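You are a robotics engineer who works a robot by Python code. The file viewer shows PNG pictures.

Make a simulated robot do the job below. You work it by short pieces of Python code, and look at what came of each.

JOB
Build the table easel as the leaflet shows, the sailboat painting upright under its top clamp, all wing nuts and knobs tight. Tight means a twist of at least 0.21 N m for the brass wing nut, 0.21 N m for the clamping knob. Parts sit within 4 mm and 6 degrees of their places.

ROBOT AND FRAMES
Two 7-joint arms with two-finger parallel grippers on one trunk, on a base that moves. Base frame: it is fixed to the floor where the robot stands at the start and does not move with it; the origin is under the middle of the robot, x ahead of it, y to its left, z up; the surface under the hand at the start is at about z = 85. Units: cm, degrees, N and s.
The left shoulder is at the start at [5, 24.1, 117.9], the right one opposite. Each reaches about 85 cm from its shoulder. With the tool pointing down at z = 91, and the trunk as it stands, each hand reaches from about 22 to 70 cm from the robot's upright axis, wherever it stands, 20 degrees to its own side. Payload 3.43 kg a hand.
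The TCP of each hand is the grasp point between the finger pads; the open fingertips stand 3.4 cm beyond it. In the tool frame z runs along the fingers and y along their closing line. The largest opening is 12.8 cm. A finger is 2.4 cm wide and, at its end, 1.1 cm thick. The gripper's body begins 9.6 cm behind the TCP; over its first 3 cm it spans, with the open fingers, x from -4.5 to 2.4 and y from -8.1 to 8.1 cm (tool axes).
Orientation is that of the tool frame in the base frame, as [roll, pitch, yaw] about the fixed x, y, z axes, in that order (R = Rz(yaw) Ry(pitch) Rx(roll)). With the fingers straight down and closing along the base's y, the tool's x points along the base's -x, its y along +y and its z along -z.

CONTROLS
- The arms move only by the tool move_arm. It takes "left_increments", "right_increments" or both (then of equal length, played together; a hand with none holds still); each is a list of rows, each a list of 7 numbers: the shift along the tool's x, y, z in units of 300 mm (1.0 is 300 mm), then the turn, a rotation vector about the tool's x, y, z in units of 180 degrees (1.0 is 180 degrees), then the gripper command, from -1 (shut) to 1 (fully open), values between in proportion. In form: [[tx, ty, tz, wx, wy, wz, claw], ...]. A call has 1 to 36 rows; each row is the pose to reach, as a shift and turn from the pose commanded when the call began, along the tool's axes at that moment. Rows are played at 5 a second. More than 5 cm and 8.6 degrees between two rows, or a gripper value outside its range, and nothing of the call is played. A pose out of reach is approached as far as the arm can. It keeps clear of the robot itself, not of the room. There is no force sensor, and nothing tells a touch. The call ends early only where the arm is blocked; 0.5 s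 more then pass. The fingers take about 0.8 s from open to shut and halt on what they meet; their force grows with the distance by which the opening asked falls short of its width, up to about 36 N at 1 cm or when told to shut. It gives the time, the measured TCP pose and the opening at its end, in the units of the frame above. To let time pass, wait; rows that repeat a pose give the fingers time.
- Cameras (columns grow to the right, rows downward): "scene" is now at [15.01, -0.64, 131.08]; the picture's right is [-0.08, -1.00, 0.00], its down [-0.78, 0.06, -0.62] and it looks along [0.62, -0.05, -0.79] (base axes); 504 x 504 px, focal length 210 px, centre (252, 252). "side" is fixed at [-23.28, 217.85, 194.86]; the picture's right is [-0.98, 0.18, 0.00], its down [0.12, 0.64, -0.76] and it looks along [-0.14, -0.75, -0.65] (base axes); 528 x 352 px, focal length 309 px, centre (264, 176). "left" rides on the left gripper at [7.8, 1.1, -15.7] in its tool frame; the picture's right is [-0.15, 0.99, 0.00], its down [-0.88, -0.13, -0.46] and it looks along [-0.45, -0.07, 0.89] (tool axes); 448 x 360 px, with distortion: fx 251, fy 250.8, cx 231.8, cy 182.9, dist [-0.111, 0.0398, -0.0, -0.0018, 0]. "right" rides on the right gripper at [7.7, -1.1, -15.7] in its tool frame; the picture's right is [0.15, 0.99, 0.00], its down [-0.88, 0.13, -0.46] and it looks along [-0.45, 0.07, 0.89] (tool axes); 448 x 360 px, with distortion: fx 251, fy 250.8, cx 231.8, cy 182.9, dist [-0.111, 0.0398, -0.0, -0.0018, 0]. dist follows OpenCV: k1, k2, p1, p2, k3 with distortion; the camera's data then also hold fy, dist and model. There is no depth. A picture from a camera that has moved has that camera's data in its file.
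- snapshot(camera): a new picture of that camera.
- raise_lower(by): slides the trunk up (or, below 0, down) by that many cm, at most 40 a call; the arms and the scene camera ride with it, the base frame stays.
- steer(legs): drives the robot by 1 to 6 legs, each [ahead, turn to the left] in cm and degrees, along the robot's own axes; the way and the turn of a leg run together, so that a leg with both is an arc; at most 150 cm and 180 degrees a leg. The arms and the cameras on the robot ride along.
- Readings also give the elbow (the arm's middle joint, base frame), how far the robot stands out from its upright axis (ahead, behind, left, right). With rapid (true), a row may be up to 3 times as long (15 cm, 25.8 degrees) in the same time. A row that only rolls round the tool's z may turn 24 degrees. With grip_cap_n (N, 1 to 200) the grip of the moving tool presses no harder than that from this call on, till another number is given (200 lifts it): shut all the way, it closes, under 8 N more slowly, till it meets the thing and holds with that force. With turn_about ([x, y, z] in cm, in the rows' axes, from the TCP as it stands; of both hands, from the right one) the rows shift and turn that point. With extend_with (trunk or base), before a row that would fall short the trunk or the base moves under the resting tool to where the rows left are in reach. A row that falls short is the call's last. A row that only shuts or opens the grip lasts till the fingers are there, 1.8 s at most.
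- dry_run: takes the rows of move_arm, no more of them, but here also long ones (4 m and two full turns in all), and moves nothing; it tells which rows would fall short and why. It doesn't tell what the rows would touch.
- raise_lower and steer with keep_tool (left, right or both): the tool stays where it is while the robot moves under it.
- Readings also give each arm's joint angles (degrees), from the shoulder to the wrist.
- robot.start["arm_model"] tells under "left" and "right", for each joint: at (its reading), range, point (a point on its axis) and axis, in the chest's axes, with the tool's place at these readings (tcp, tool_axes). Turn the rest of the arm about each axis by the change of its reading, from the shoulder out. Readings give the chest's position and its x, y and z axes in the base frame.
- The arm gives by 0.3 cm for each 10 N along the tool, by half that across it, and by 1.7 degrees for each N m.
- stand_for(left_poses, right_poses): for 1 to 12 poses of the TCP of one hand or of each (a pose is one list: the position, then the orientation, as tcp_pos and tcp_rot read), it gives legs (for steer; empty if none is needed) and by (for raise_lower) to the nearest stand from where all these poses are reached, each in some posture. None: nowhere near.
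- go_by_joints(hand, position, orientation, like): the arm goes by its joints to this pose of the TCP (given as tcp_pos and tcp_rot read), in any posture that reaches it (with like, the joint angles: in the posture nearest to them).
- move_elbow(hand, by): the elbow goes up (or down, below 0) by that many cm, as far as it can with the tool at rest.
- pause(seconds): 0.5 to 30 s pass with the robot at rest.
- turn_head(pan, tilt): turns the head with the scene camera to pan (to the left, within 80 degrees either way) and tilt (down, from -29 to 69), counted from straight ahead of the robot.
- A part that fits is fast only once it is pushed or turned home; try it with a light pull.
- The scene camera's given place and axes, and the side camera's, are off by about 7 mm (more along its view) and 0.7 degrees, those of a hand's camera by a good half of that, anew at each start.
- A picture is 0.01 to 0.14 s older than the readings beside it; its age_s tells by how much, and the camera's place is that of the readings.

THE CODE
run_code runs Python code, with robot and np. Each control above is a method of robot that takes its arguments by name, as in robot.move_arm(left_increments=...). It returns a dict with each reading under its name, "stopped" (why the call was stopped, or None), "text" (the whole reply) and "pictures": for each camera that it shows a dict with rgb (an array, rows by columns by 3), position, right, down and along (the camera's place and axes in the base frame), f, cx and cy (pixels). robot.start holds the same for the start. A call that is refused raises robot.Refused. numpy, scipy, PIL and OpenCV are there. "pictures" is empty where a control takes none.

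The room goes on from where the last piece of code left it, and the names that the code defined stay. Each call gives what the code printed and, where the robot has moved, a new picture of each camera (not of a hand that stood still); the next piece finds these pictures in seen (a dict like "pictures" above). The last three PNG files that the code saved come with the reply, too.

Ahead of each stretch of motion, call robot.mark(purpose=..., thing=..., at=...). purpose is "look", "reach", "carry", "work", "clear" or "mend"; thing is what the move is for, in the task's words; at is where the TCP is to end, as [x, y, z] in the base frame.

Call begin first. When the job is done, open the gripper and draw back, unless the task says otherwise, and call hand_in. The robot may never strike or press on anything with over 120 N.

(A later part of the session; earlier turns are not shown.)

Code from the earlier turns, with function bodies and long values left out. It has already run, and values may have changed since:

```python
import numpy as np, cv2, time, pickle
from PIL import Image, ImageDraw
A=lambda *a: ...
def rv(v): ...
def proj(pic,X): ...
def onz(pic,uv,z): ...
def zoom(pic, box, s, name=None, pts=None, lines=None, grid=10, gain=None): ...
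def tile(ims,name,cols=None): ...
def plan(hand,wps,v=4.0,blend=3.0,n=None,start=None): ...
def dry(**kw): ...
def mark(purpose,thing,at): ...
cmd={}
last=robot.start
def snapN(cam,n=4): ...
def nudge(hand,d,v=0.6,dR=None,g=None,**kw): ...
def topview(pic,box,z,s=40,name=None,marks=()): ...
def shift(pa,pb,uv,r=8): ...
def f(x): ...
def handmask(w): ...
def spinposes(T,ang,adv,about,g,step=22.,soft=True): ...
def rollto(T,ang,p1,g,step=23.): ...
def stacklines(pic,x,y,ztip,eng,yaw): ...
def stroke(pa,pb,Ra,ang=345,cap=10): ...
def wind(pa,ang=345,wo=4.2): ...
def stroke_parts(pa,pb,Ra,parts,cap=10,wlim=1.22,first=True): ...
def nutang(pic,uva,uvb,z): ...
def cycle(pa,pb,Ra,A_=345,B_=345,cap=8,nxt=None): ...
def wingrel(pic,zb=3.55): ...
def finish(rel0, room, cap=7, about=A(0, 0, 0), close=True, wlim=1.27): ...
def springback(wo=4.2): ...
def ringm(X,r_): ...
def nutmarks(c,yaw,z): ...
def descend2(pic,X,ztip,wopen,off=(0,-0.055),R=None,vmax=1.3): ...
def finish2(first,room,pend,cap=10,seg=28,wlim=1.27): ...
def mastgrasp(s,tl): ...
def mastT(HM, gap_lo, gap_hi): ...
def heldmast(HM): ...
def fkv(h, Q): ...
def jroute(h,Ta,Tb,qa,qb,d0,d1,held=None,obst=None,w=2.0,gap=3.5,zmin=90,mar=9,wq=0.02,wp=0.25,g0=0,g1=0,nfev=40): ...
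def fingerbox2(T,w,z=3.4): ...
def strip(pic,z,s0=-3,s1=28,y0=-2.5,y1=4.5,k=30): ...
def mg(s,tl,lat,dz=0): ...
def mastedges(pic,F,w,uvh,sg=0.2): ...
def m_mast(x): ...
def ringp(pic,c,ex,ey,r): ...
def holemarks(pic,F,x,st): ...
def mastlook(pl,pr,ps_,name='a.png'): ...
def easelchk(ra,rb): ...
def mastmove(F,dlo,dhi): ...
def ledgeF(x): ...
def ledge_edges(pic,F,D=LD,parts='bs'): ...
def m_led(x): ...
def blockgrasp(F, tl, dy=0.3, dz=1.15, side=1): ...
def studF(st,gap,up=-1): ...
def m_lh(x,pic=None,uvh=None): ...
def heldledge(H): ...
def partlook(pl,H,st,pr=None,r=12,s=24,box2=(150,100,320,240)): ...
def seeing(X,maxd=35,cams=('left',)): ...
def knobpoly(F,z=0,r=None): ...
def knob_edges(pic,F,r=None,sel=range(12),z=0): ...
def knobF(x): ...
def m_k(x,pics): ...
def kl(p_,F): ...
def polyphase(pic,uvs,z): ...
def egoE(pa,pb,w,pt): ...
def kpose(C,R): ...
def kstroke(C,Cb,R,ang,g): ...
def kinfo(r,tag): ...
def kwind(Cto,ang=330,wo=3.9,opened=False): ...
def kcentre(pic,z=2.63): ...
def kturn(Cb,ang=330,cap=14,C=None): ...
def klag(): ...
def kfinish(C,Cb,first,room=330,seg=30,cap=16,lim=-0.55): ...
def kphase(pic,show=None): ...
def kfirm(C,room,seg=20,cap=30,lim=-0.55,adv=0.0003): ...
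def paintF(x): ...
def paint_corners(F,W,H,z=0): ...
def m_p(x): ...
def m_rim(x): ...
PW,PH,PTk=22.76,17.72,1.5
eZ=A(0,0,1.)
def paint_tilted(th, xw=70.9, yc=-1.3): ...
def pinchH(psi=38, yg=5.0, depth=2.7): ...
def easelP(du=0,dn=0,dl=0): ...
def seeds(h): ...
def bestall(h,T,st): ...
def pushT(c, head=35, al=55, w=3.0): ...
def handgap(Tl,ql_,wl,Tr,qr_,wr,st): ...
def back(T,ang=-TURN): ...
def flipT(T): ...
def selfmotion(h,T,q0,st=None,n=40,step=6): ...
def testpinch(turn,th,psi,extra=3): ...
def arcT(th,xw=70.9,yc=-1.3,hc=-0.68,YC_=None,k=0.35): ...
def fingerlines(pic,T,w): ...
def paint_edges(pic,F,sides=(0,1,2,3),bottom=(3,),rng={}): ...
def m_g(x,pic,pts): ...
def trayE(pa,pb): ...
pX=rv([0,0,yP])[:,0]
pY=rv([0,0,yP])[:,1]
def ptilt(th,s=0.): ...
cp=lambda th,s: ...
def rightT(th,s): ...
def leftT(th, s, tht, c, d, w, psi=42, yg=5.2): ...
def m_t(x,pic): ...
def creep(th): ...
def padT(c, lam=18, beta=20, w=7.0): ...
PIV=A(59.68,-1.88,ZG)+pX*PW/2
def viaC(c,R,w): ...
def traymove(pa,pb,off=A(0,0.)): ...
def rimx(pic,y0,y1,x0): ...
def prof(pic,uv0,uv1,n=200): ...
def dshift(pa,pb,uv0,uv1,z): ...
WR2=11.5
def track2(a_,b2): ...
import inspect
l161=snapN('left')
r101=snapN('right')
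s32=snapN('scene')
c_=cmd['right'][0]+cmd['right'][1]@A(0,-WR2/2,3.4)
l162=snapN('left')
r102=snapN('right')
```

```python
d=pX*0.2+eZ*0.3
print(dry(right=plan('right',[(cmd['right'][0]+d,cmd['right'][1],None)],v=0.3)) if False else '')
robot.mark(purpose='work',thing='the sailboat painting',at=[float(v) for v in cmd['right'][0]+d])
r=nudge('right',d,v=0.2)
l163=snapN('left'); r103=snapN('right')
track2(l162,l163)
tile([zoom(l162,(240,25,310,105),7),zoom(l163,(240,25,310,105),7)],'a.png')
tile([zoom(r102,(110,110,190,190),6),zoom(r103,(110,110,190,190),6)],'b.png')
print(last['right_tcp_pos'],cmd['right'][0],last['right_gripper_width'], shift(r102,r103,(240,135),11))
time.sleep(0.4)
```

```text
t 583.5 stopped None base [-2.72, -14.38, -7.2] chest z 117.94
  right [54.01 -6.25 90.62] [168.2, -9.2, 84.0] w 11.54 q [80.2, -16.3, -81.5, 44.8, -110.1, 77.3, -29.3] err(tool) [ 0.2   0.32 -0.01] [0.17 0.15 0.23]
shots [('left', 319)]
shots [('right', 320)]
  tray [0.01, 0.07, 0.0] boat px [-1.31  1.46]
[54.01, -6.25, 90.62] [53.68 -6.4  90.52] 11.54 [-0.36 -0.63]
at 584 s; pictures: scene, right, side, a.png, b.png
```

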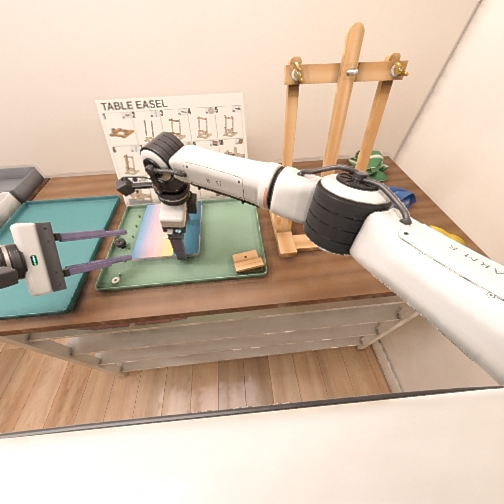

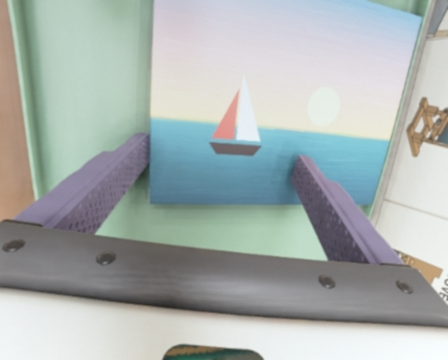

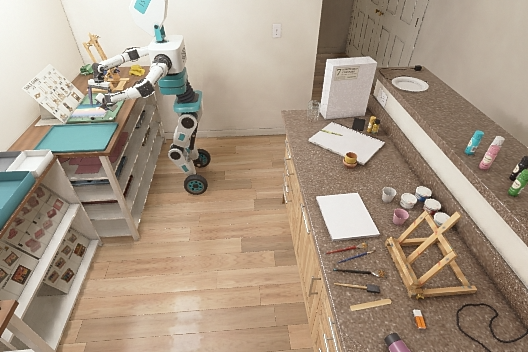

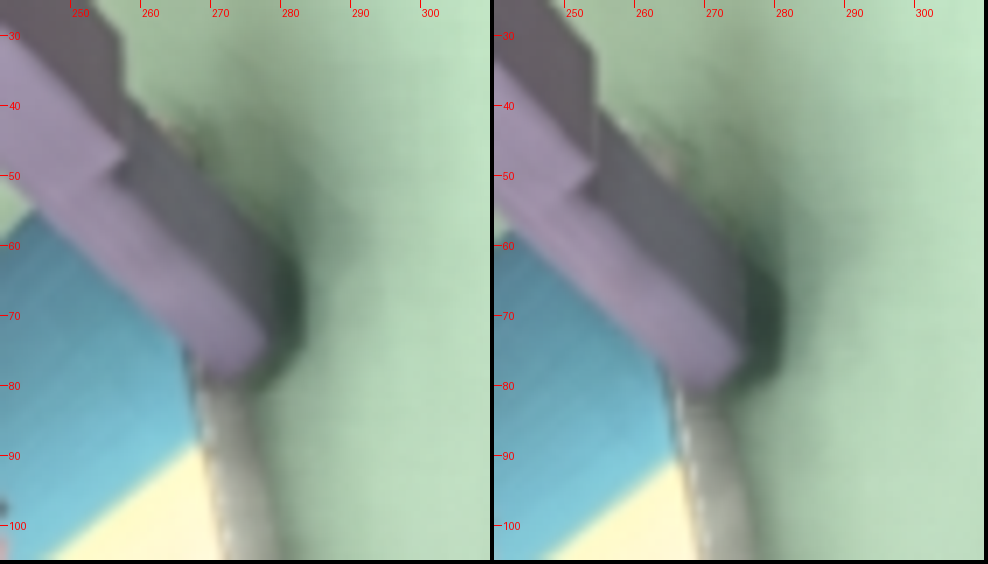

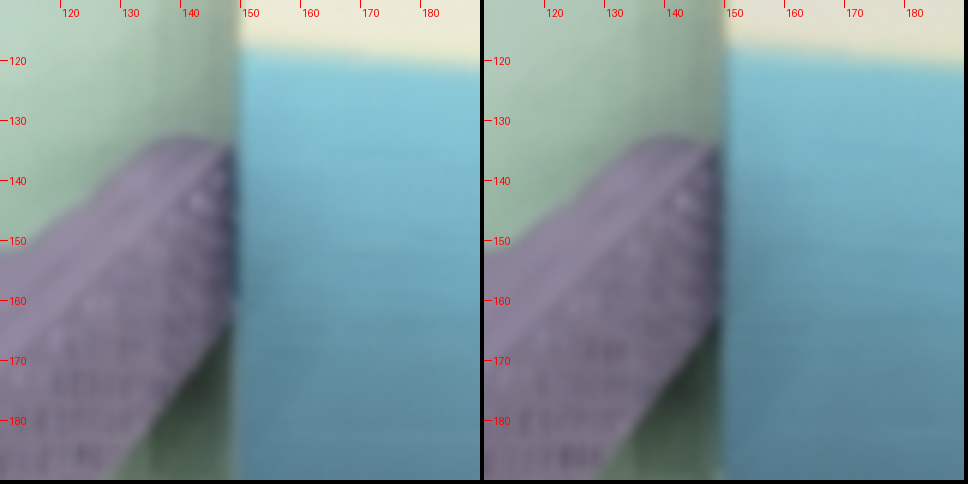

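```python
pts={'horizon near':(268,88),'sky near corner':(271,191),'sea near corner':(246,52),'horizon far':(181,158),'boat':(232,118),'sun':(205,150),'rim far':(178,150)}
for k,uv in pts.items():
    X=onz(l162,A(uv),87.0); j=lambda d:(proj(l162,(X+d)[None])-proj(l162,X[None]))[0].round(2)
    print(k,X.round(2),'per cm pX',j(pX),'pY',j(pY),'z',j(eZ),'| 161>162',shift(l161,l162,uv,7),'162>163',shift(l162,l163,uv,7))
tile([zoom(p_,(165,40,300,230),3.2) for p_ in (l161,l163)],'a.png')
tile([zoom(p_,(350,0,448,230),3.2) for p_ in (r101,r102,r103)],'b.png')
time.sleep(0.4)
```

```text
horizon near [49.04 -2.59 87.  ] per cm pX [-6.21  4.96] pY [1.45 7.94] z [-6.95 -2.81] | 161>162 [-2.58  1.29] 162>163 [-2.2   2.16]
sky near corner [52.04  8.01 87.  ] per cm pX [-6.76  2.41] pY [1.45 9.8 ] z [-7.35 -0.5 ] | 161>162 [ 0.19 -0.1 ] 162>163 [0.09 0.52]
sea near corner [50.73 -9.67 87.  ] per cm pX [-4.91  5.14] pY [1.04 6.42] z [-6.46 -3.04] | 161>162 [-2.52  2.91] 162>163 [-2.42  2.87]
horizon far [70.79 -4.92 87.  ] per cm pX [-2.38  1.99] pY [0.28 5.43] z [-5.4  -0.72] | 161>162 [0.07 0.17] 162>163 [-0.09  0.14]
boat [55.7  -3.12 87.  ] per cm pX [-4.48  3.61] pY [0.85 7.05] z [-6.55 -1.76] | 161>162 [-1.48  0.91] 162>163 [-1.38  1.51]
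sun [62.9  -2.32 87.  ] per cm pX [-3.33  2.51] pY [0.52 6.38] z [-6.07 -0.99] | 161>162 [-0.1   0.05] 162>163 [0.04 0.09]
rim far [71.64 -6.94 87.  ] per cm pX [-2.26  2.06] pY [0.25 5.2 ] z [-5.26 -0.79] | 161>162 [ 0.28 -0.6 ] 162>163 [-0.2   0.48]
at 584 s; pictures: a.png, b.png
```

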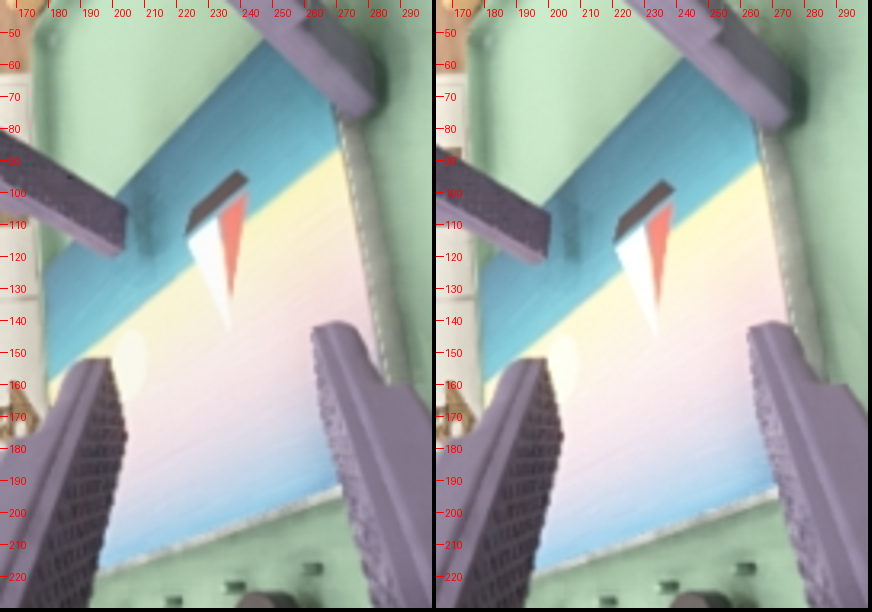

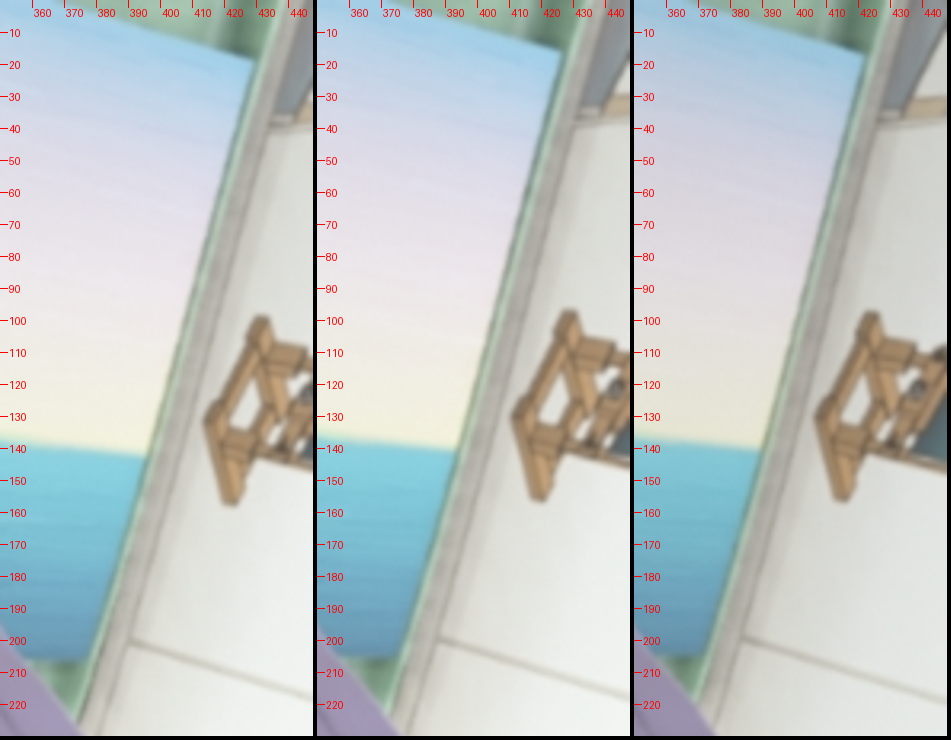

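```python
def loc(X): d=X-PIV; return A(d@pX,d@pY).round(2)
for nm,p_ in (('r101',r101),('r102',r102),('r103',r103)):
    out=[]
    for k,uv in {'boat':(238,147),'sun':(329,108),'nearhor':(150,119),'farhor':(396,142),'farsky':(429,19),'nearsea':(151,204),'leaf':(425,130)}.items():
        s_=shift(r101,p_,uv,14 if k in('sun','leaf') else 6); out.append((k,list(loc(onz(p_,A(uv)+s_,87.0)))))
    print(nm,p_['position'],[(k,[float(x) for x in v]) for k,v in out])
ims=[topview(p_,(66,-14,76,10),87.0,s=36) for p_ in (r101,r102,r103)]
tile(ims,'a.png',cols=1)
ims=[topview(p_,(66,-14,76,10),87.0,s=36) for p_ in (l161,l162,l163)]
tile(ims,'b.png',cols=1)
time.sleep(0.4)
```

```text
r101 [ 50.16  -1.09 105.98] [('boat', [-15.7, -3.49]), ('sun', [-8.25, 0.38]), ('nearhor', [-22.41, -1.89]), ('farhor', [-0.0, -1.78]), ('farsky', [-0.12, 8.89]), ('nearsea', [-22.25, -8.48]), ('leaf', [3.33, -0.27])]
r102 [ 50.64  -1.27 106.18] [('boat', [-15.33, -3.58]), ('sun', [-7.92, 0.3]), ('nearhor', [-21.98, -1.98]), ('farhor', [0.29, -1.8]), ('farsky', [0.2, 8.95]), ('nearsea', [-21.75, -8.63]), ('leaf', [3.55, -0.33])]
r103 [ 50.8   -1.07 106.41] [('boat', [-15.06, -3.4]), ('sun', [-7.78, -0.6]), ('nearhor', [-21.75, -1.69]), ('farhor', [0.29, -1.56]), ('farsky', [0.22, 9.11]), ('nearsea', [-21.57, -8.58]), ('leaf', [3.52, -0.22])]
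at 584 s; pictures: a.png, b.png
```

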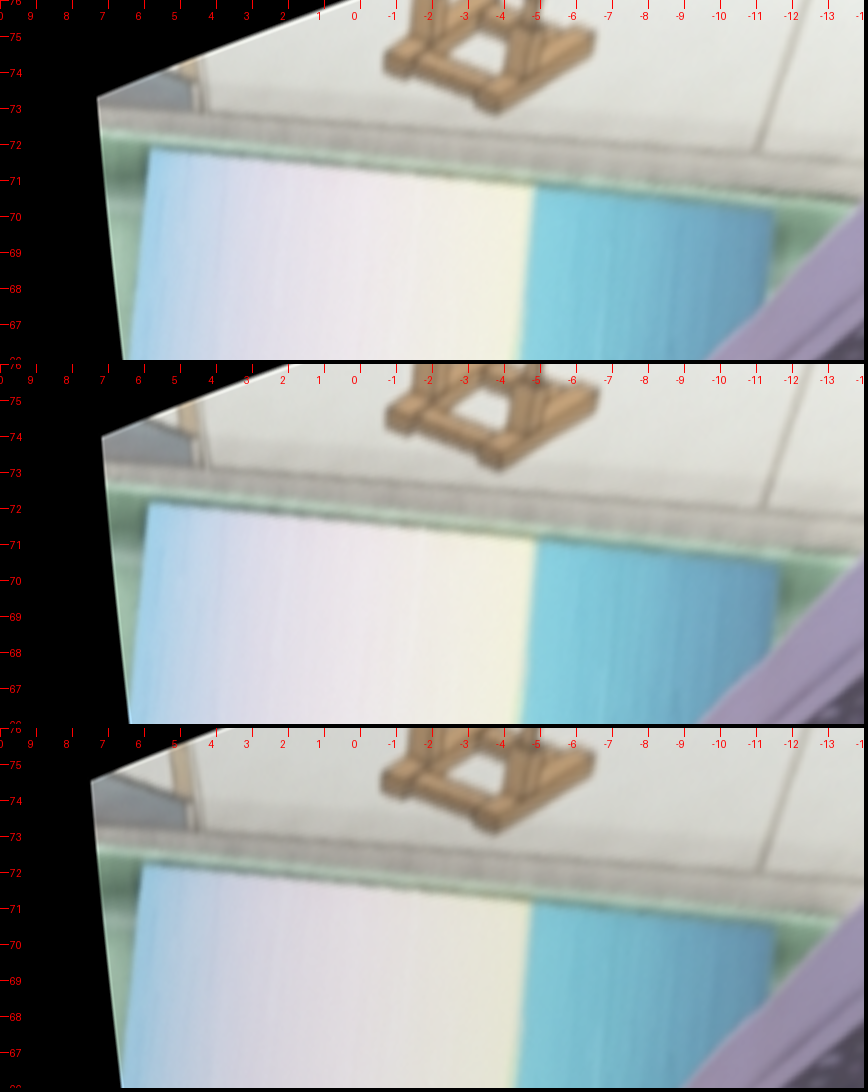

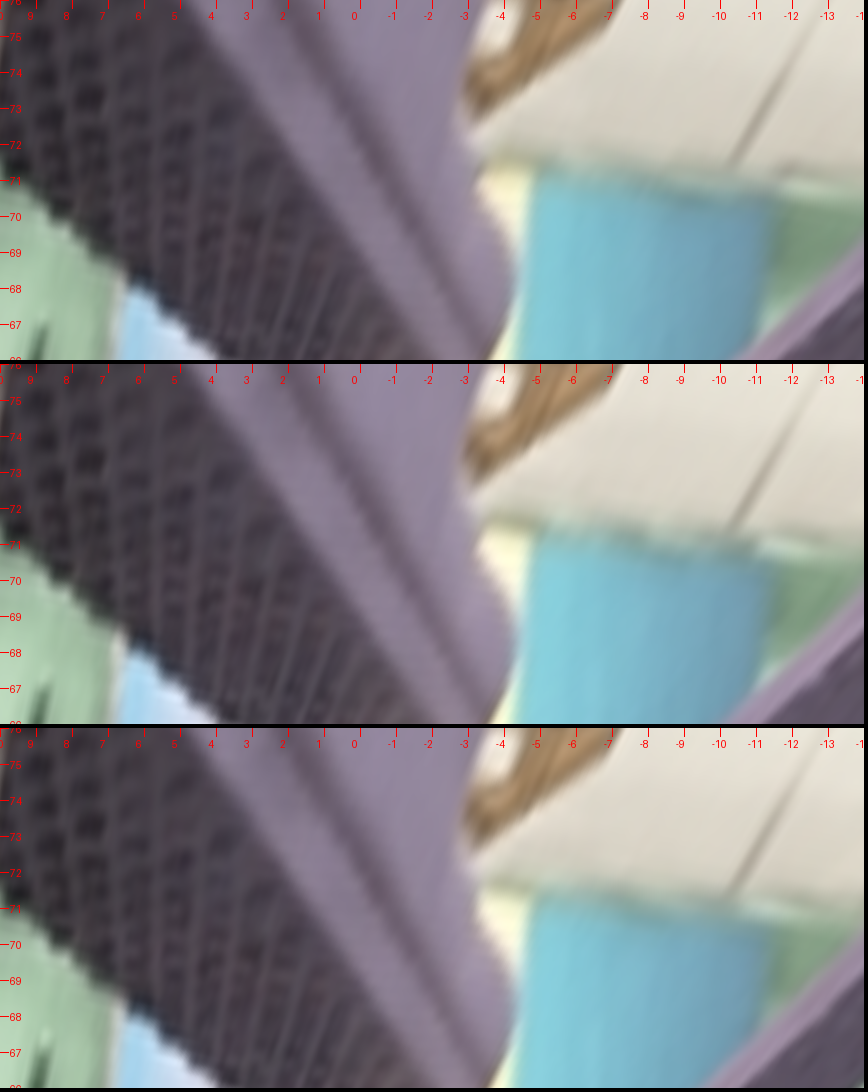

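```python
from scipy.optimize import least_squares
from scipy.ndimage import map_coordinates, gaussian_filter
def samp(pic,X,sig=0.8):
    key='_g%.1f'%sig
    if key not in pic: pic[key]=np.stack([gaussian_filter(pic['rgb'][...,c].astype(float),sig) for c in range(3)],-1)
    uv=proj(pic,X)-0.5
    return np.stack([map_coordinates(pic[key][...,c],[uv[:,1],uv[:,0]],order=3 if False else 1,mode='nearest') for c in range(3)],-1)
def polypts(pic,poly,z,step=1):
    m=np.zeros(pic['rgb'].shape[:2],np.uint8); cv2.fillPoly(m,[np.int32(poly)],1); vv,uu=np.nonzero(m[::step,::step]); 
    return np.array([onz(pic,A(u*step+.5,v*step+.5),z) for u,v in zip(uu,vv)])
def fit2(pa,pb,X):
    a=samp(pa,X); 
    def res(p):
        b=samp(pb,X+p[0]*pX+p[1]*pY); out=[]
        for c in range(3):
            M=np.column_stack([b[:,c],np.ones(len(b))]); out.append(a[:,c]-M@np.linalg.lstsq(M,a[:,c],rcond=None)[0])
        return np.concatenate(out)
    return least_squares(res,[0.01,0.01],diff_step=None,x_scale=0.1,jac='3-point').x.round(2)
regs={'boat':([(220,90),(246,90),(246,135),(220,135)],87),'sun':([(198,140),(212,140),(212,165),(203,165)],87),'hor near':([(258,80),(280,80),(282,100),(258,104)],87),
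 'hor far':([(180,146),(186,146),(184,154),(180,160)],87),'sea far':([(178,118),(190,108),(192,118),(180,130)],87),'washer':([(335,190),(364,190),(364,218),(335,218)],85.8),'knob':([(236,224),(268,224),(268,240),(236,240)],87.6),
 'leaf':([(135,160),(170,160),(170,190),(135,190)],90),'pins':([(208,214),(268,212),(268,222),(208,234)],85.8),'easel':([(168,5),(195,5),(175,45),(168,45)],87),'sky edge':([(205,205),(262,186),(264,200),(205,222)],87)}
for k,(poly,z) in regs.items():
    X=polypts(l162,poly,z); print(k,X.mean(0).round(1),-fit2(l162,l161,X),fit2(l162,l163,X))
regs={'boat':([(208,75),(268,75),(268,160),(208,160)],87),'sun':([(305,85),(350,85),(350,135),(305,135)],87),'hor near':([(152,105),(175,105),(175,130),(143,125),(143,105)],87),'sea corner':([(143,195),(170,195),(170,215),(143,215)],87),
 'hor far':([(380,130),(392,130),(388,150),(376,150)],87),'sky far':([(405,5),(432,5),(428,30),(405,30)],87),'leaf':([(410,95),(440,95),(440,160),(405,160)],88),'near rim':([(10,20),(45,20),(60,170),(30,170)],87)}
for k,(poly,z) in regs.items():
    X=polypts(r102,poly,z); print(k,X.mean(0).round(1),-fit2(r102,r101,X),fit2(r102,r103,X))
```

```text
boat [55.3 -3.6 87. ] [ 0.33 -0.03] [0.3  0.06]
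sun [62.6 -1.8 87. ] [ 0.04 -0.01] [-0.01  0.04]
hor near [49. -2. 87.] [ 0.4  -0.03] [0.35 0.05]
hor far [69.9 -5.7 87. ] [0.07 0.03] [0.03 0.03]
sea far [ 67.8 -10.9  87. ] [0.25 0.12] [0.21 0.32]
washer [45.2 11.6 85.8] [ 0.09 -0.02] [ 0.03 -0.01]
knob [55.4 11.4 87.6] [ 0.09 -0.02] [ 0.03 -0.01]
leaf [77.4 -4.2 90. ] [ 0.02 -0.  ] [-0.02  0.  ]
pins [60.5  9.  85.8] [ 0.12 -0.02] [ 0.04 -0.01]
easel [ 66.6 -35.   87. ] [0.09 0.01] [0.45 0.21]
sky edge [58.7  7.3 87. ] [ 0.01 -0.01] [-0.09  0.07]
boat [55.5 -2.9 87. ] [ 0.38 -0.09] [0.18 0.15]
sun [63.4 -2.2 87. ] [ 0.34 -0.06] [0.12 0.15]
hor near [49.7 -2.7 87. ] [ 0.43 -0.1 ] [0.22 0.17]
sea corner [48.9 -9.6 87. ] [ 0.47 -0.15] [0.2  0.12]
hor far [70.  -4.9 87. ] [ 0.32 -0.04] [0.   0.14]
sky far [71.2  5.7 87. ] [0.3  0.07] [0.03 0.18]
leaf [73.6 -3.7 88. ] [ 0.25 -0.06] [0.01 0.12]
near rim [41.7 -1.  87. ] [0.04 0.3 ] [-0.08  0.  ]
at 584 s; pictures: none, as the robot has not moved
```

```python
G=globals()
ims=[]
for n in list(range(86,104)):
    p_=G.get('r%d'%n)
    if isinstance(p_,dict) and 'rgb' in p_:
        uv=proj(p_,A([[71.5,6,87.0],[70,-11.5,87],[49,-2,87]])); print('r',n,np.round(p_['position'],1),uv.round(0).tolist())
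for n in list(range(128,164)):
    p_=G.get('l%d'%n)
    if isinstance(p_,dict) and 'rgb' in p_:
        uv=proj(p_,A([[71.5,6,87.0],[70,-11.5,87],[49,-2,87]])); print('l',n,np.round(p_['position'],1),uv.round(0).tolist())
tile([zoom(p_,(405,0,448,40),11) for p_ in (r101,r103)]+[zoom(p_,(352,185,395,225),11) for p_ in (r101,r103)],'a.png',cols=2)
time.sleep(0.4)
```

```text
r 86 [ 18.7 -71.5 108.9] [[236.0, -6.0], [224.0, 29.0], [215.0, -82.0]]
r 87 [ 18.7 -71.5 108.9] [[236.0, -6.0], [224.0, 29.0], [215.0, -82.0]]
r 88 [ 18.7 -71.5 108.9] [[236.0, -6.0], [224.0, 29.0], [215.0, -82.0]]
r 89 [ 31.5 -23.2 108.5] [[458.0, -210.0], [367.0, 8.0], [308.0, -342.0]]
r 90 [ 30.8  -3.5 108.3] [[317.0, 173.0], [257.0, 251.0], [215.0, 150.0]]
r 91 [ 31.1  -3.7 102. ] [[350.0, 185.0], [285.0, 272.0], [253.0, 169.0]]
r 92 [ 33.8  -4.  101.8] [[350.0, 178.0], [280.0, 270.0], [242.0, 153.0]]
r 93 [ 34.8  -4.5 101.8] [[350.0, 173.0], [279.0, 267.0], [239.0, 144.0]]
r 94 [ 36.7  -4.9 109.4] [[307.0, 146.0], [241.0, 232.0], [182.0, 105.0]]
r 95 [ 34.5  -4.5 101.6] [[351.0, 174.0], [281.0, 268.0], [242.0, 145.0]]
r 96 [ 35.5  -4.6 103.2] [[341.0, 166.0], [271.0, 259.0], [224.0, 132.0]]
r 97 [ 46.   -1.7 106.4] [[422.0, 27.0], [385.0, 198.0], [194.0, 112.0]]
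r 98 [ 47.5  -1.7 106.3] [[412.0, 27.0], [376.0, 201.0], [174.0, 114.0]]
r 99 [ 48.1  -1.9 107.5] [[395.0, 26.0], [363.0, 195.0], [164.0, 110.0]]
r 100 [ 50.2  -1.1 106. ] [[427.0, 16.0], [376.0, 206.0], [156.0, 110.0]]
r 101 [ 50.2  -1.1 106. ] [[427.0, 16.0], [376.0, 206.0], [156.0, 110.0]]
r 102 [ 50.6  -1.3 106.2] [[421.0, 14.0], [372.0, 204.0], [150.0, 108.0]]
r 103 [ 50.8  -1.1 106.4] [[416.0, 17.0], [368.0, 205.0], [147.0, 110.0]]
l 128 [ 30.2 -39.8  98.9] [[625.0, 41.0], [459.0, 74.0], [5814.0, -2253.0]]
l 129 [ 30.6 -39.9  98.9] [[632.0, 37.0], [461.0, 72.0], [6758.0, -2693.0]]
l 130 [ 45.4 -20.6 108.1] [[430.0, 291.0], [303.0, 285.0], [444.0, 115.0]]
l 131 [ 45.6 -20.9 104.8] [[452.0, 312.0], [313.0, 307.0], [481.0, 121.0]]
l 132 [ 25.2 -39.5  94.8] [[592.0, 4.0], [442.0, 37.0], [2573.0, -891.0]]
l 133 [ 27.8 -39.5  94.1] [[629.0, -5.0], [454.0, 37.0], [5086.0, -1881.0]]
l 134 [ 28.3 -39.6  94. ] [[643.0, -9.0], [459.0, 36.0], [6342.0, -2369.0]]
l 135 [ 29.6 -39.9  93.7] [[678.0, -19.0], [469.0, 35.0], [11182.0, -4202.0]]
l 136 [ 39.8 -17.9 109. ] [[295.0, 340.0], [190.0, 307.0], [337.0, 212.0]]
l 137 [ 39.8 -18.1 106.2] [[305.0, 358.0], [193.0, 327.0], [352.0, 227.0]]
l 138 [ 22.6 -41.1  95. ] [[517.0, 103.0], [425.0, 92.0], [862.0, 35.0]]
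l 139 [ 26.  -41.4  94.7] [[542.0, 103.0], [439.0, 92.0], [1248.0, -28.0]]
l 140 [ 26.7 -41.4  94.3] [[549.0, 105.0], [443.0, 95.0], [1389.0, -39.0]]
l 141 [ 27.  -41.5  94.3] [[550.0, 105.0], [443.0, 95.0], [1430.0, -45.0]]
l 142 [ 27.1 -41.6  94.2] [[551.0, 105.0], [444.0, 95.0], [1460.0, -51.0]]
l 143 [ 27.2 -45.2  95.4] [[451.0, 234.0], [400.0, 191.0], [607.0, 292.0]]
l 144 [ 27.2 -45.2  95.6] [[448.0, 232.0], [398.0, 190.0], [597.0, 288.0]]
l 145 [ 27.3 -41.5  94.2] [[552.0, 103.0], [444.0, 93.0], [1497.0, -63.0]]
l 146 [ 27.5 -45.4  95.5] [[448.0, 235.0], [399.0, 192.0], [603.0, 293.0]]
l 147 [ 30.4 -45.8 108.1] [[61.0, 268.0], [113.0, 235.0], [43.0, 367.0]]
l 148 [ 29.5 -47.3 106. ] [[131.0, 301.0], [165.0, 259.0], [138.0, 391.0]]
l 149 [ 43.3  -5.1 105. ] [[686.0, 1091.0], [321.0, 344.0], [1289.0, 575.0]]
l 150 [ 31.   18.1 105. ] [[243.0, 202.0], [233.0, 117.0], [302.0, 79.0]]
l 151 [ 31.   18.1 105. ] [[243.0, 201.0], [233.0, 117.0], [302.0, 79.0]]
l 152 [ 31.   18.1 105. ] [[243.0, 202.0], [233.0, 117.0], [302.0, 79.0]]
l 153 [ 30.9  18.1 104.9] [[243.0, 202.0], [232.0, 117.0], [301.0, 79.0]]
l 154 [ 38.5  10.6 104.9] [[198.0, 245.0], [189.0, 136.0], [302.0, 111.0]]
l 155 [ 35.5  15.  104.7] [[186.0, 221.0], [180.0, 124.0], [269.0, 92.0]]
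l 156 [ 35.5  15.  104.7] [[186.0, 221.0], [179.0, 124.0], [269.0, 92.0]]
l 157 [ 35.5  15.  104.7] [[186.0, 221.0], [179.0, 124.0], [269.0, 92.0]]
l 158 [ 35.5  15.  104.7] [[186.0, 221.0], [180.0, 124.0], [270.0, 92.0]]
l 159 [ 35.5  15.  104.7] [[186.0, 221.0], [180.0, 124.0], [270.0, 92.0]]
l 160 [ 35.5  15.  104.7] [[186.0, 221.0], [180.0, 124.0], [269.0, 92.0]]
l 161 [ 35.5  15.  104.7] [[186.0, 221.0], [180.0, 124.0], [269.0, 92.0]]
l 162 [ 35.5  15.  104.7] [[186.0, 221.0], [180.0, 124.0], [269.0, 92.0]]
l 163 [ 35.5  15.  104.7] [[186.0, 221.0], [180.0, 124.0], [270.0, 92.0]]
at 584 s; pictures: a.png
```

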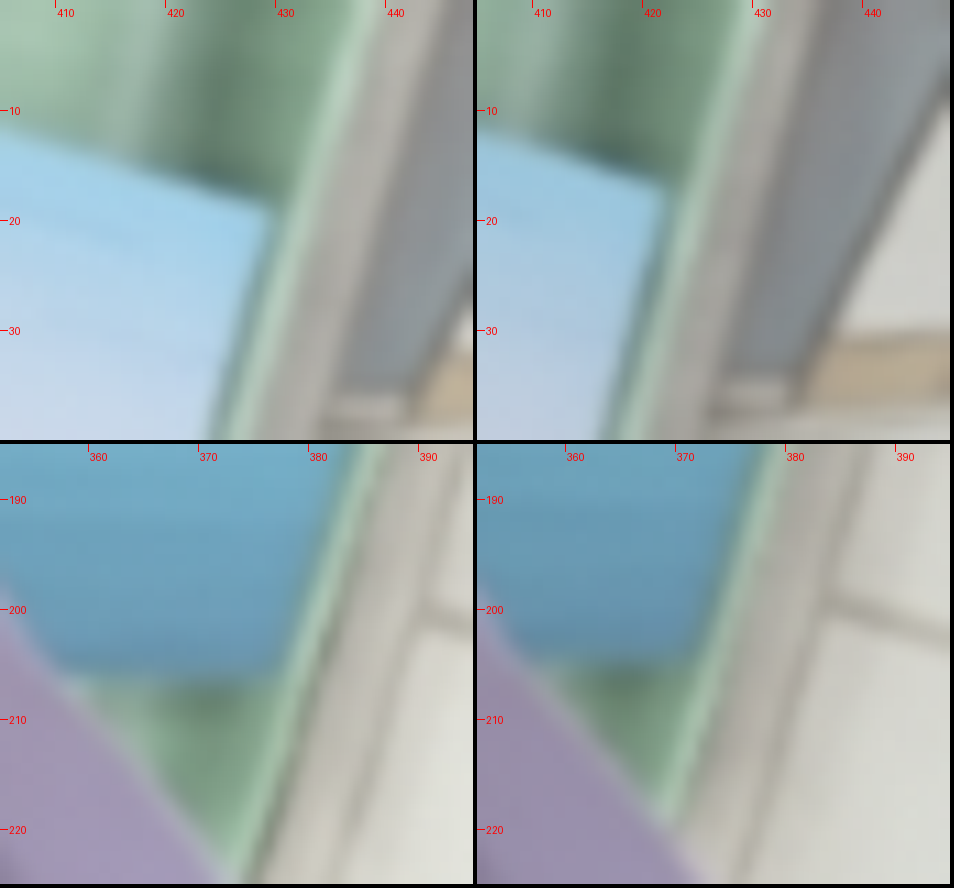

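```python
regs={'boat':([(220,90),(246,90),(246,135),(220,135)],87),'washer':([(335,190),(364,190),(364,218),(335,218)],85.8),'knob':([(236,224),(268,224),(268,240),(236,240)],87.6),
 'leaf':([(135,160),(170,160),(170,190),(135,190)],90)}
XX={k:polypts(l161,*v) for k,v in regs.items()}
for n in range(155,164):
    p_=G['l%d'%n]; p2=dict(p_); 
    for k in ('position','right','down','along'): p2[k]=l161[k]
    for k in list(p2):
        if k not in ('rgb',) and k in l161 and not k.startswith('_'): p2[k]=l161[k]
    print(n,{k:fit2(l161,p2,X).tolist() for k,X in XX.items()})
tile([zoom(G['l%d'%n],(170,20,300,140),2.5) for n in range(155,164)],'a.png',cols=3)
time.sleep(0.4)
```

```text
155 {'boat': [-0.36, -0.25], 'washer': [-0.4, 0.06], 'knob': [-0.38, 0.04], 'leaf': [-0.0, 0.01]}
156 {'boat': [-0.21, -0.13], 'washer': [-0.29, 0.03], 'knob': [-0.28, 0.03], 'leaf': [0.02, -0.0]}
157 {'boat': [-0.29, -0.18], 'washer': [-0.29, 0.02], 'knob': [-0.28, 0.02], 'leaf': [0.03, -0.02]}
158 {'boat': [0.13, -0.07], 'washer': [-0.08, 0.03], 'knob': [-0.06, 0.03], 'leaf': [-0.02, 0.02]}
159 {'boat': [0.14, 0.0], 'washer': [-0.03, 0.02], 'knob': [-0.01, 0.02], 'leaf': [0.01, 0.01]}
160 {'boat': [-0.0, 0.0], 'washer': [-0.0, 0.0], 'knob': [0.0, 0.0], 'leaf': [-0.0, 0.0]}
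161 {'boat': [-0.0, -0.0], 'washer': [0.0, -0.0], 'knob': [-0.0, -0.0], 'leaf': [0.0, 0.0]}
162 {'boat': [0.32, -0.01], 'washer': [0.09, -0.01], 'knob': [0.07, -0.01], 'leaf': [-0.01, 0.02]}
163 {'boat': [0.62, 0.04], 'washer': [0.11, -0.02], 'knob': [0.1, -0.02], 'leaf': [-0.0, 0.01]}
at 584 s; pictures: a.png
```

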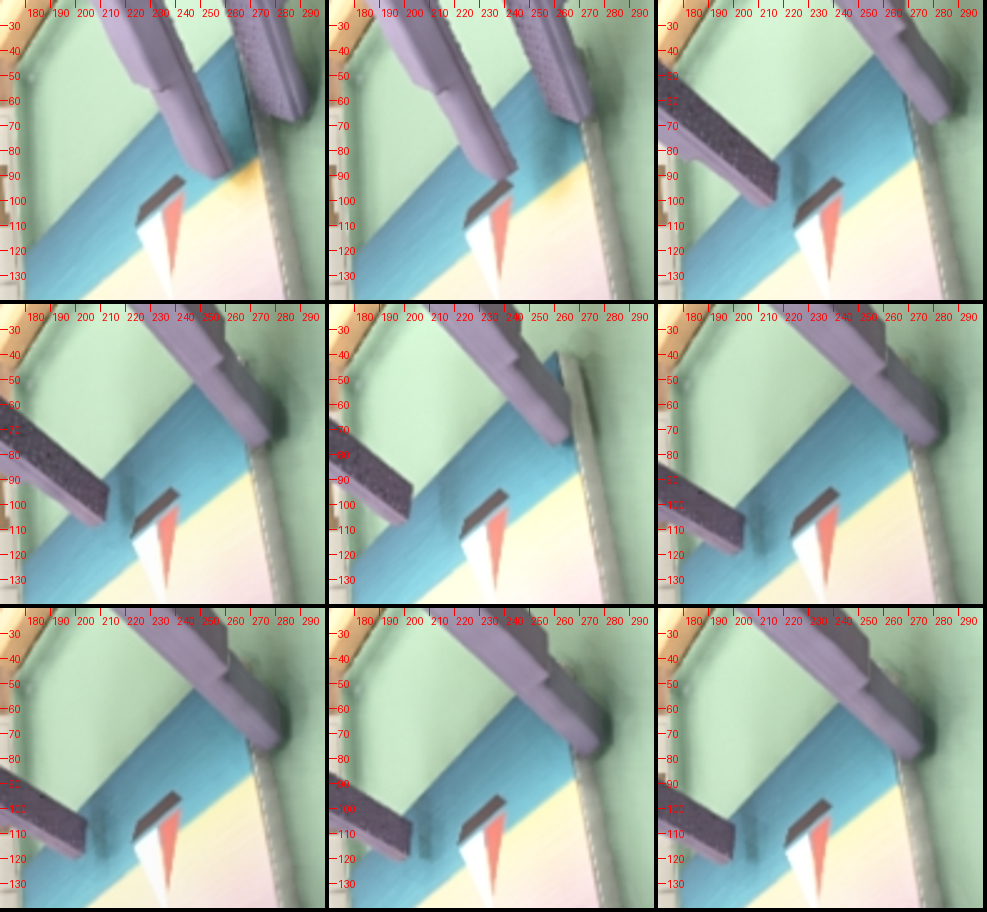

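```python
def fit6(pa,pb,Xs,C,free=range(6),sig=0.8):
    As=[samp(pa,X,sig) for X in Xs]; free=list(free); B=np.column_stack([pX,pY,eZ])
    def res(q):
        p=np.zeros(6); p[free]=q; R=rv(B@p[3:]); out=[]
        for X,a in zip(Xs,As):
            b=samp(pb,(X-C)@R.T+C+B@p[:3],sig)
            for c in range(3):
                M=np.column_stack([b[:,c],np.ones(len(b))]); out.append(a[:,c]-M@np.linalg.lstsq(M,a[:,c],rcond=None)[0])
        return np.concatenate(out)
    def jac(q):
        return np.column_stack([(res(q+0.02*e)-res(q-0.02*e))/0.04 for e in np.eye(len(q))])
    s=least_squares(res,np.zeros(len(free)),jac=jac,loss='soft_l1',f_scale=3); p=np.zeros(6); p[free]=s.x
    return p.round(2), round(float(np.sqrt(np.mean(s.fun**2))),2)
Cn=PIV-pX*PW+A(0,0,1.55)
PR=[[(208,75),(268,75),(268,160),(208,160)],[(305,85),(350,85),(350,135),(305,135)],[(143,5),(160,5),(160,105),(175,105),(175,130),(143,125)],[(143,195),(290,195),(290,213),(143,213)],[(175,115),(390,132),(388,148),(175,130)],[(365,0),(420,12),(416,26),(365,10)]]
XP=[polypts(r102,p,87.0) for p in PR]
for nm,p_ in (('101',r101),('103',r103)): print('painting R',nm,fit6(r102,p_,XP,Cn))
XP2=XP+[polypts(r102,[(420,20),(428,20),(378,200),(370,200)],87.0)]
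for nm,p_ in (('101',r101),('103',r103)): print('painting R+far',nm,fit6(r102,p_,XP2,Cn))
PL=[[(220,90),(246,90),(246,135),(220,135)],[(258,84),(274,84),(278,135),(268,135),(262,104)],[(182,150),(262,86),(266,94),(186,150)],[(208,82),(232,58),(238,64),(212,90)],[(205,208),(262,188),(264,198),(205,218)],[(178,120),(186,113),(189,120),(180,130)]]
XL=[polypts(l162,p,87.0) for p in PL]
for nm,p_ in (('161',l161),('163',l163)): print('painting L',nm,fit6(l162,p_,XL,Cn),fit6(l162,p_,XL,Cn,free=[0,1,4,5]))
im=Image.fromarray(l162['rgb']).resize((1344,1080),Image.BICUBIC); d=ImageDraw.Draw(im)
for p in PL: d.polygon([(3*u,3*v) for u,v in p],outline='red')
im.crop((450,90,950,720)).save('a.png'); time.sleep(0.4)
```

```text
painting R 101 (array([-0.39,  0.14,  0.33,  1.43,  1.56, -0.37]), 1.9)
painting R 103 (array([ 0.21,  0.15, -0.23, -0.98, -0.92,  0.02]), 1.61)
painting R+far 101 (array([-0.4 ,  0.12,  0.08,  0.19, -0.  , -0.19]), 2.53)
painting R+far 103 (array([ 0.21,  0.16, -0.04, -0.14,  0.28, -0.08]), 2.11)
painting L 161 (array([-0.39,  0.03, -0.02,  0.33, -0.57,  0.21]), 2.64) (array([-0.39,  0.05,  0.  ,  0.  , -0.35,  0.09]), 2.77)
painting L 163 (array([ 0.36,  0.08,  0.01, -0.38,  0.46, -0.35]), 2.67) (array([ 0.35,  0.06,  0.  ,  0.  ,  0.24, -0.23]), 2.8)
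at 584 s; pictures: a.png
```

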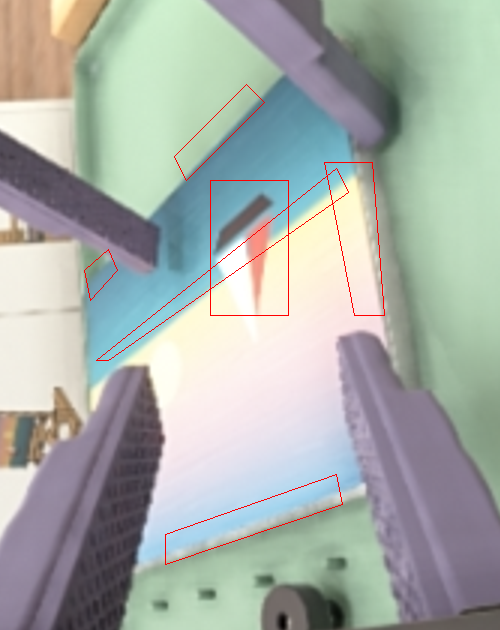

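```python
s33=snapN('scene',8); l164=snapN('left',8); r104=snapN('right',8)
print(s32['position'],s33['position'])
for k,uv,r_ in (('near sky corner',(134,259),4),('near edge mid',(160,258),5),('near sea corner',(197,257),4),('far sky',(148,207),4),('far sea',(200,204),4),('finger',(181,250),6),('hand',(175,215),8),('knob',(119,243),6),('washer',(115,280),6),('clamp',(247,262),10),('leaflet',(170,130),12),('tray near',(200,281),8)):
    print(k,shift(s32,s33,uv,r_))
print('left: finger near',shift(l161,l164,(258,45),7),'far finger',shift(l161,l164,(200,110),7),'body',shift(l161,l164,(100,18),10),shift(l161,l164,(105,66),8))
X=onz(l161,A(200,110),88.5); print([ (proj(l161,(X+d)[None])-proj(l161,X[None]))[0].round(2) for d in (pX,pY,eZ)])
tile([zoom(p_,(125,195,215,270),5.5) for p_ in (s32,s33)],'a.png')
def con(p_,box,s=8):
    u0,v0,u1,v1=box; a=p_['rgb'][v0:v1,u0:u1,2].astype(float); a=np.clip((a-np.percentile(a,20))/(a.max()-np.percentile(a,20)),0,1)*255
    return Image.fromarray(a.astype(np.uint8)).convert('RGB').resize(((u1-u0)*s,(v1-v0)*s),Image.BICUBIC)
tile([con(p_,(190,135,220,170),14) for p_ in (l161,l164)],'b.png'); time.sleep(0.4)
```

```text
shots [('scene', 321)]
shots [('left', 322)]
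shots [('right', 323)]
[ 11.78 -16.89 131.57] [ 11.8  -16.89 131.56]
near sky corner [ 0.11 -0.37]
near edge mid [-3.5  -2.24]
near sea corner [-0.83 -2.08]
far sky [-0.38 -0.04]
far sea [-0.3  -0.19]
finger [-0.07 -2.83]
hand [-0.33 -3.34]
knob [ 0.1  -0.34]
washer [ 0.28 -0.39]
clamp [-0.14 -0.32]
leaflet [-0.26 -3.15]
tray near [-5.82 -0.05]
left: finger near [-6.61  4.49] far finger [-3.9   2.35] body [-4.4   6.27] [-3.26  4.06]
[array([-3.31,  3.38]), array([0.47, 6.14]), array([-6.28, -1.63])]
at 584 s; pictures: a.png, b.png
```

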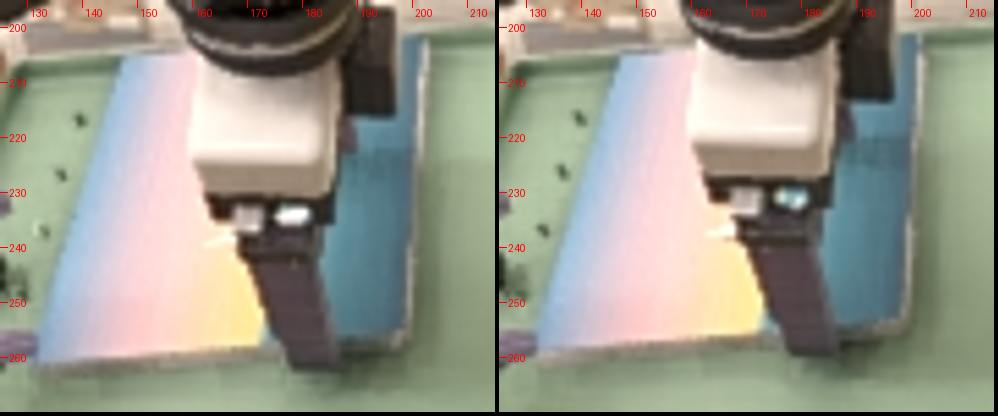

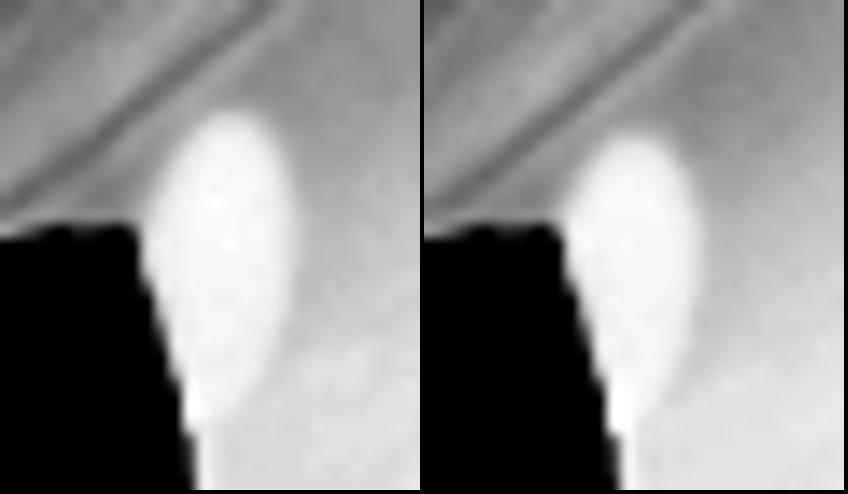

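```python
d=pX*0.03+eZ*0.45
robot.mark(purpose='work',thing='the sailboat painting',at=[float(v) for v in cmd['right'][0]+d])
r=nudge('right',d,v=0.25)
l165=snapN('left',6); r105=snapN('right',6)
for k,X in XX.items(): print(k,fit2(l164,l165,X))
print('hor near',shift(l164,l165,(265.5,90.5),7),'finger',shift(l164,l165,(255,50),7),shift(l164,l165,(196,112),7))
tile([zoom(l164,(235,25,305,125),6),zoom(l165,(235,25,305,125),6)],'a.png')
tile([zoom(r104,(110,110,190,215),5),zoom(r105,(110,110,190,215),5)],'b.png')
print(last['right_tcp_pos'],cmd['right'][0],last['right_gripper_width'], shift(r104,r105,(238,135),11))
time.sleep(0.4)
```

```text
t 584.6 stopped None base [-2.72, -14.38, -7.2] chest z 117.94
  right [53.92 -6.36 91.15] [168.2, -9.2, 84.0] w 11.55 q [80.7, -16.1, -81.3, 45.3, -109.8, 77.8, -29.1] err(tool) [ 0.1   0.24 -0.13] [0.17 0.15 0.23]
shots [('left', 324)]
shots [('right', 325)]
boat [-0.09  0.04]
washer [-0.01 -0.  ]
knob [-0.01 -0.  ]
leaf [ 0.   -0.01]
hor near [ 0.59 -0.47] finger [-3.01 -2.5 ] [-3.35 -1.45]
[53.92, -6.36, 91.15] [53.71 -6.41 90.97] 11.55 [-0.99 -2.03]
at 585 s; pictures: scene, right, side, a.png, b.png
```

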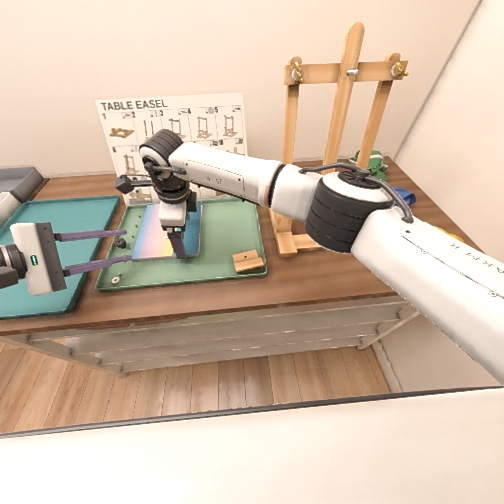

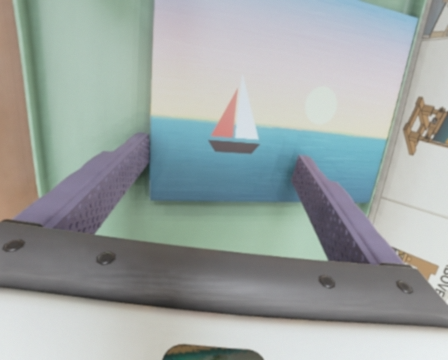

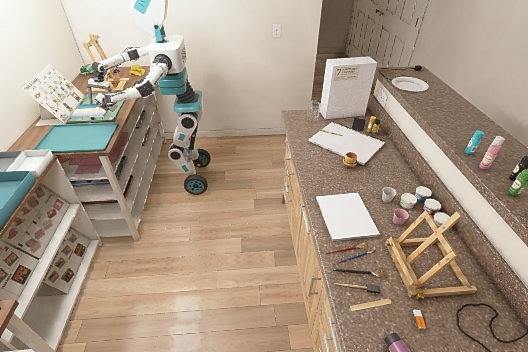

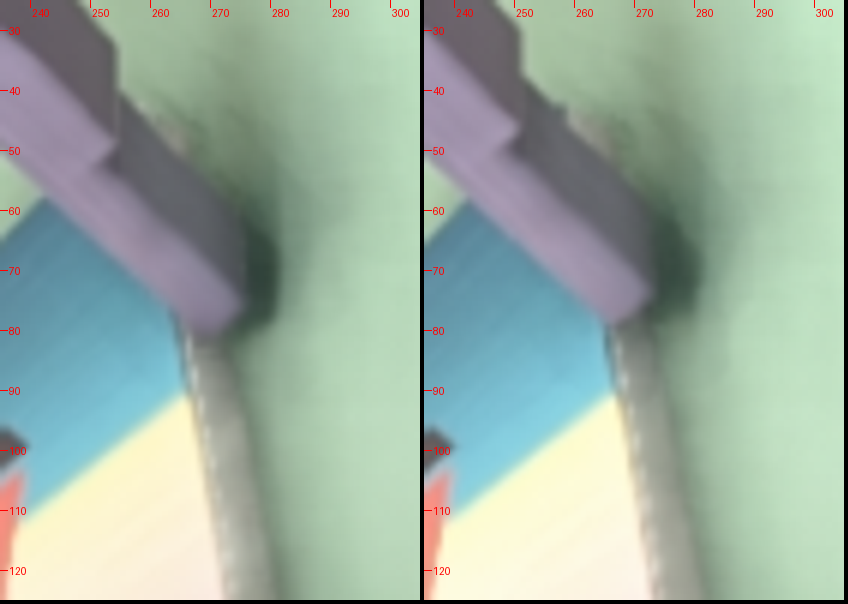

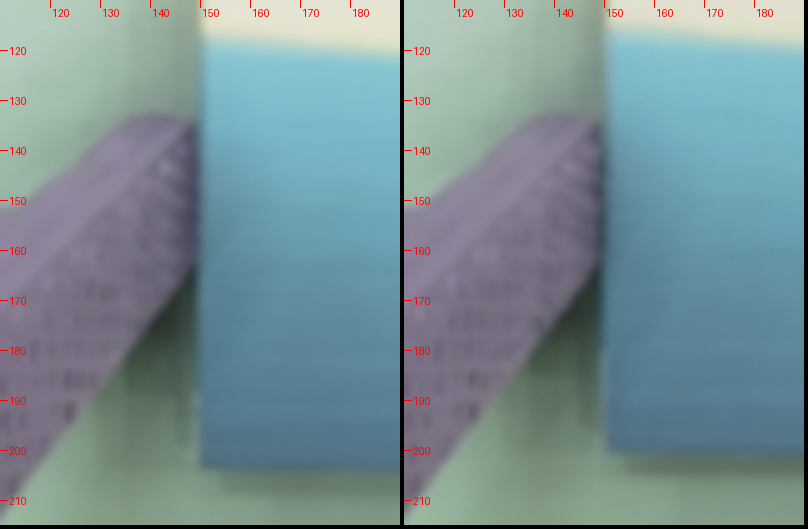

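```python
def cen(p_,box,ch=2,lo=0.35):
    u0,v0,u1,v1=box; a=p_['rgb'][v0:v1,u0:u1].astype(float); a=a[...,2]-a[...,0]*0
    return a
ims=[]
for p_ in (r101,r104):
    t=topview(p_,(40,-13,77,9),87.0,s=24); a=np.asarray(t).astype(float); ims.append(a)
def enh(a):
    g=a[...,2]; g=g-gaussian_filter(g,25); return np.clip(128+g*5,0,255)
Image.fromarray(np.hstack([np.dstack([enh(ims[0]),enh(ims[1]),enh(ims[1])]),ims[1]]).astype(np.uint8)).save('a.png')
ims=[]
for p_ in (l161,l164):
    t=topview(p_,(40,-13,77,14),87.0,s=24); a=np.asarray(t).astype(float); ims.append(a)
Image.fromarray(np.dstack([enh(ims[0]),enh(ims[1]),enh(ims[1])]).astype(np.uint8)).save('b.png'); time.sleep(0.4)
```

```text
at 585 s; pictures: a.png, b.png
```

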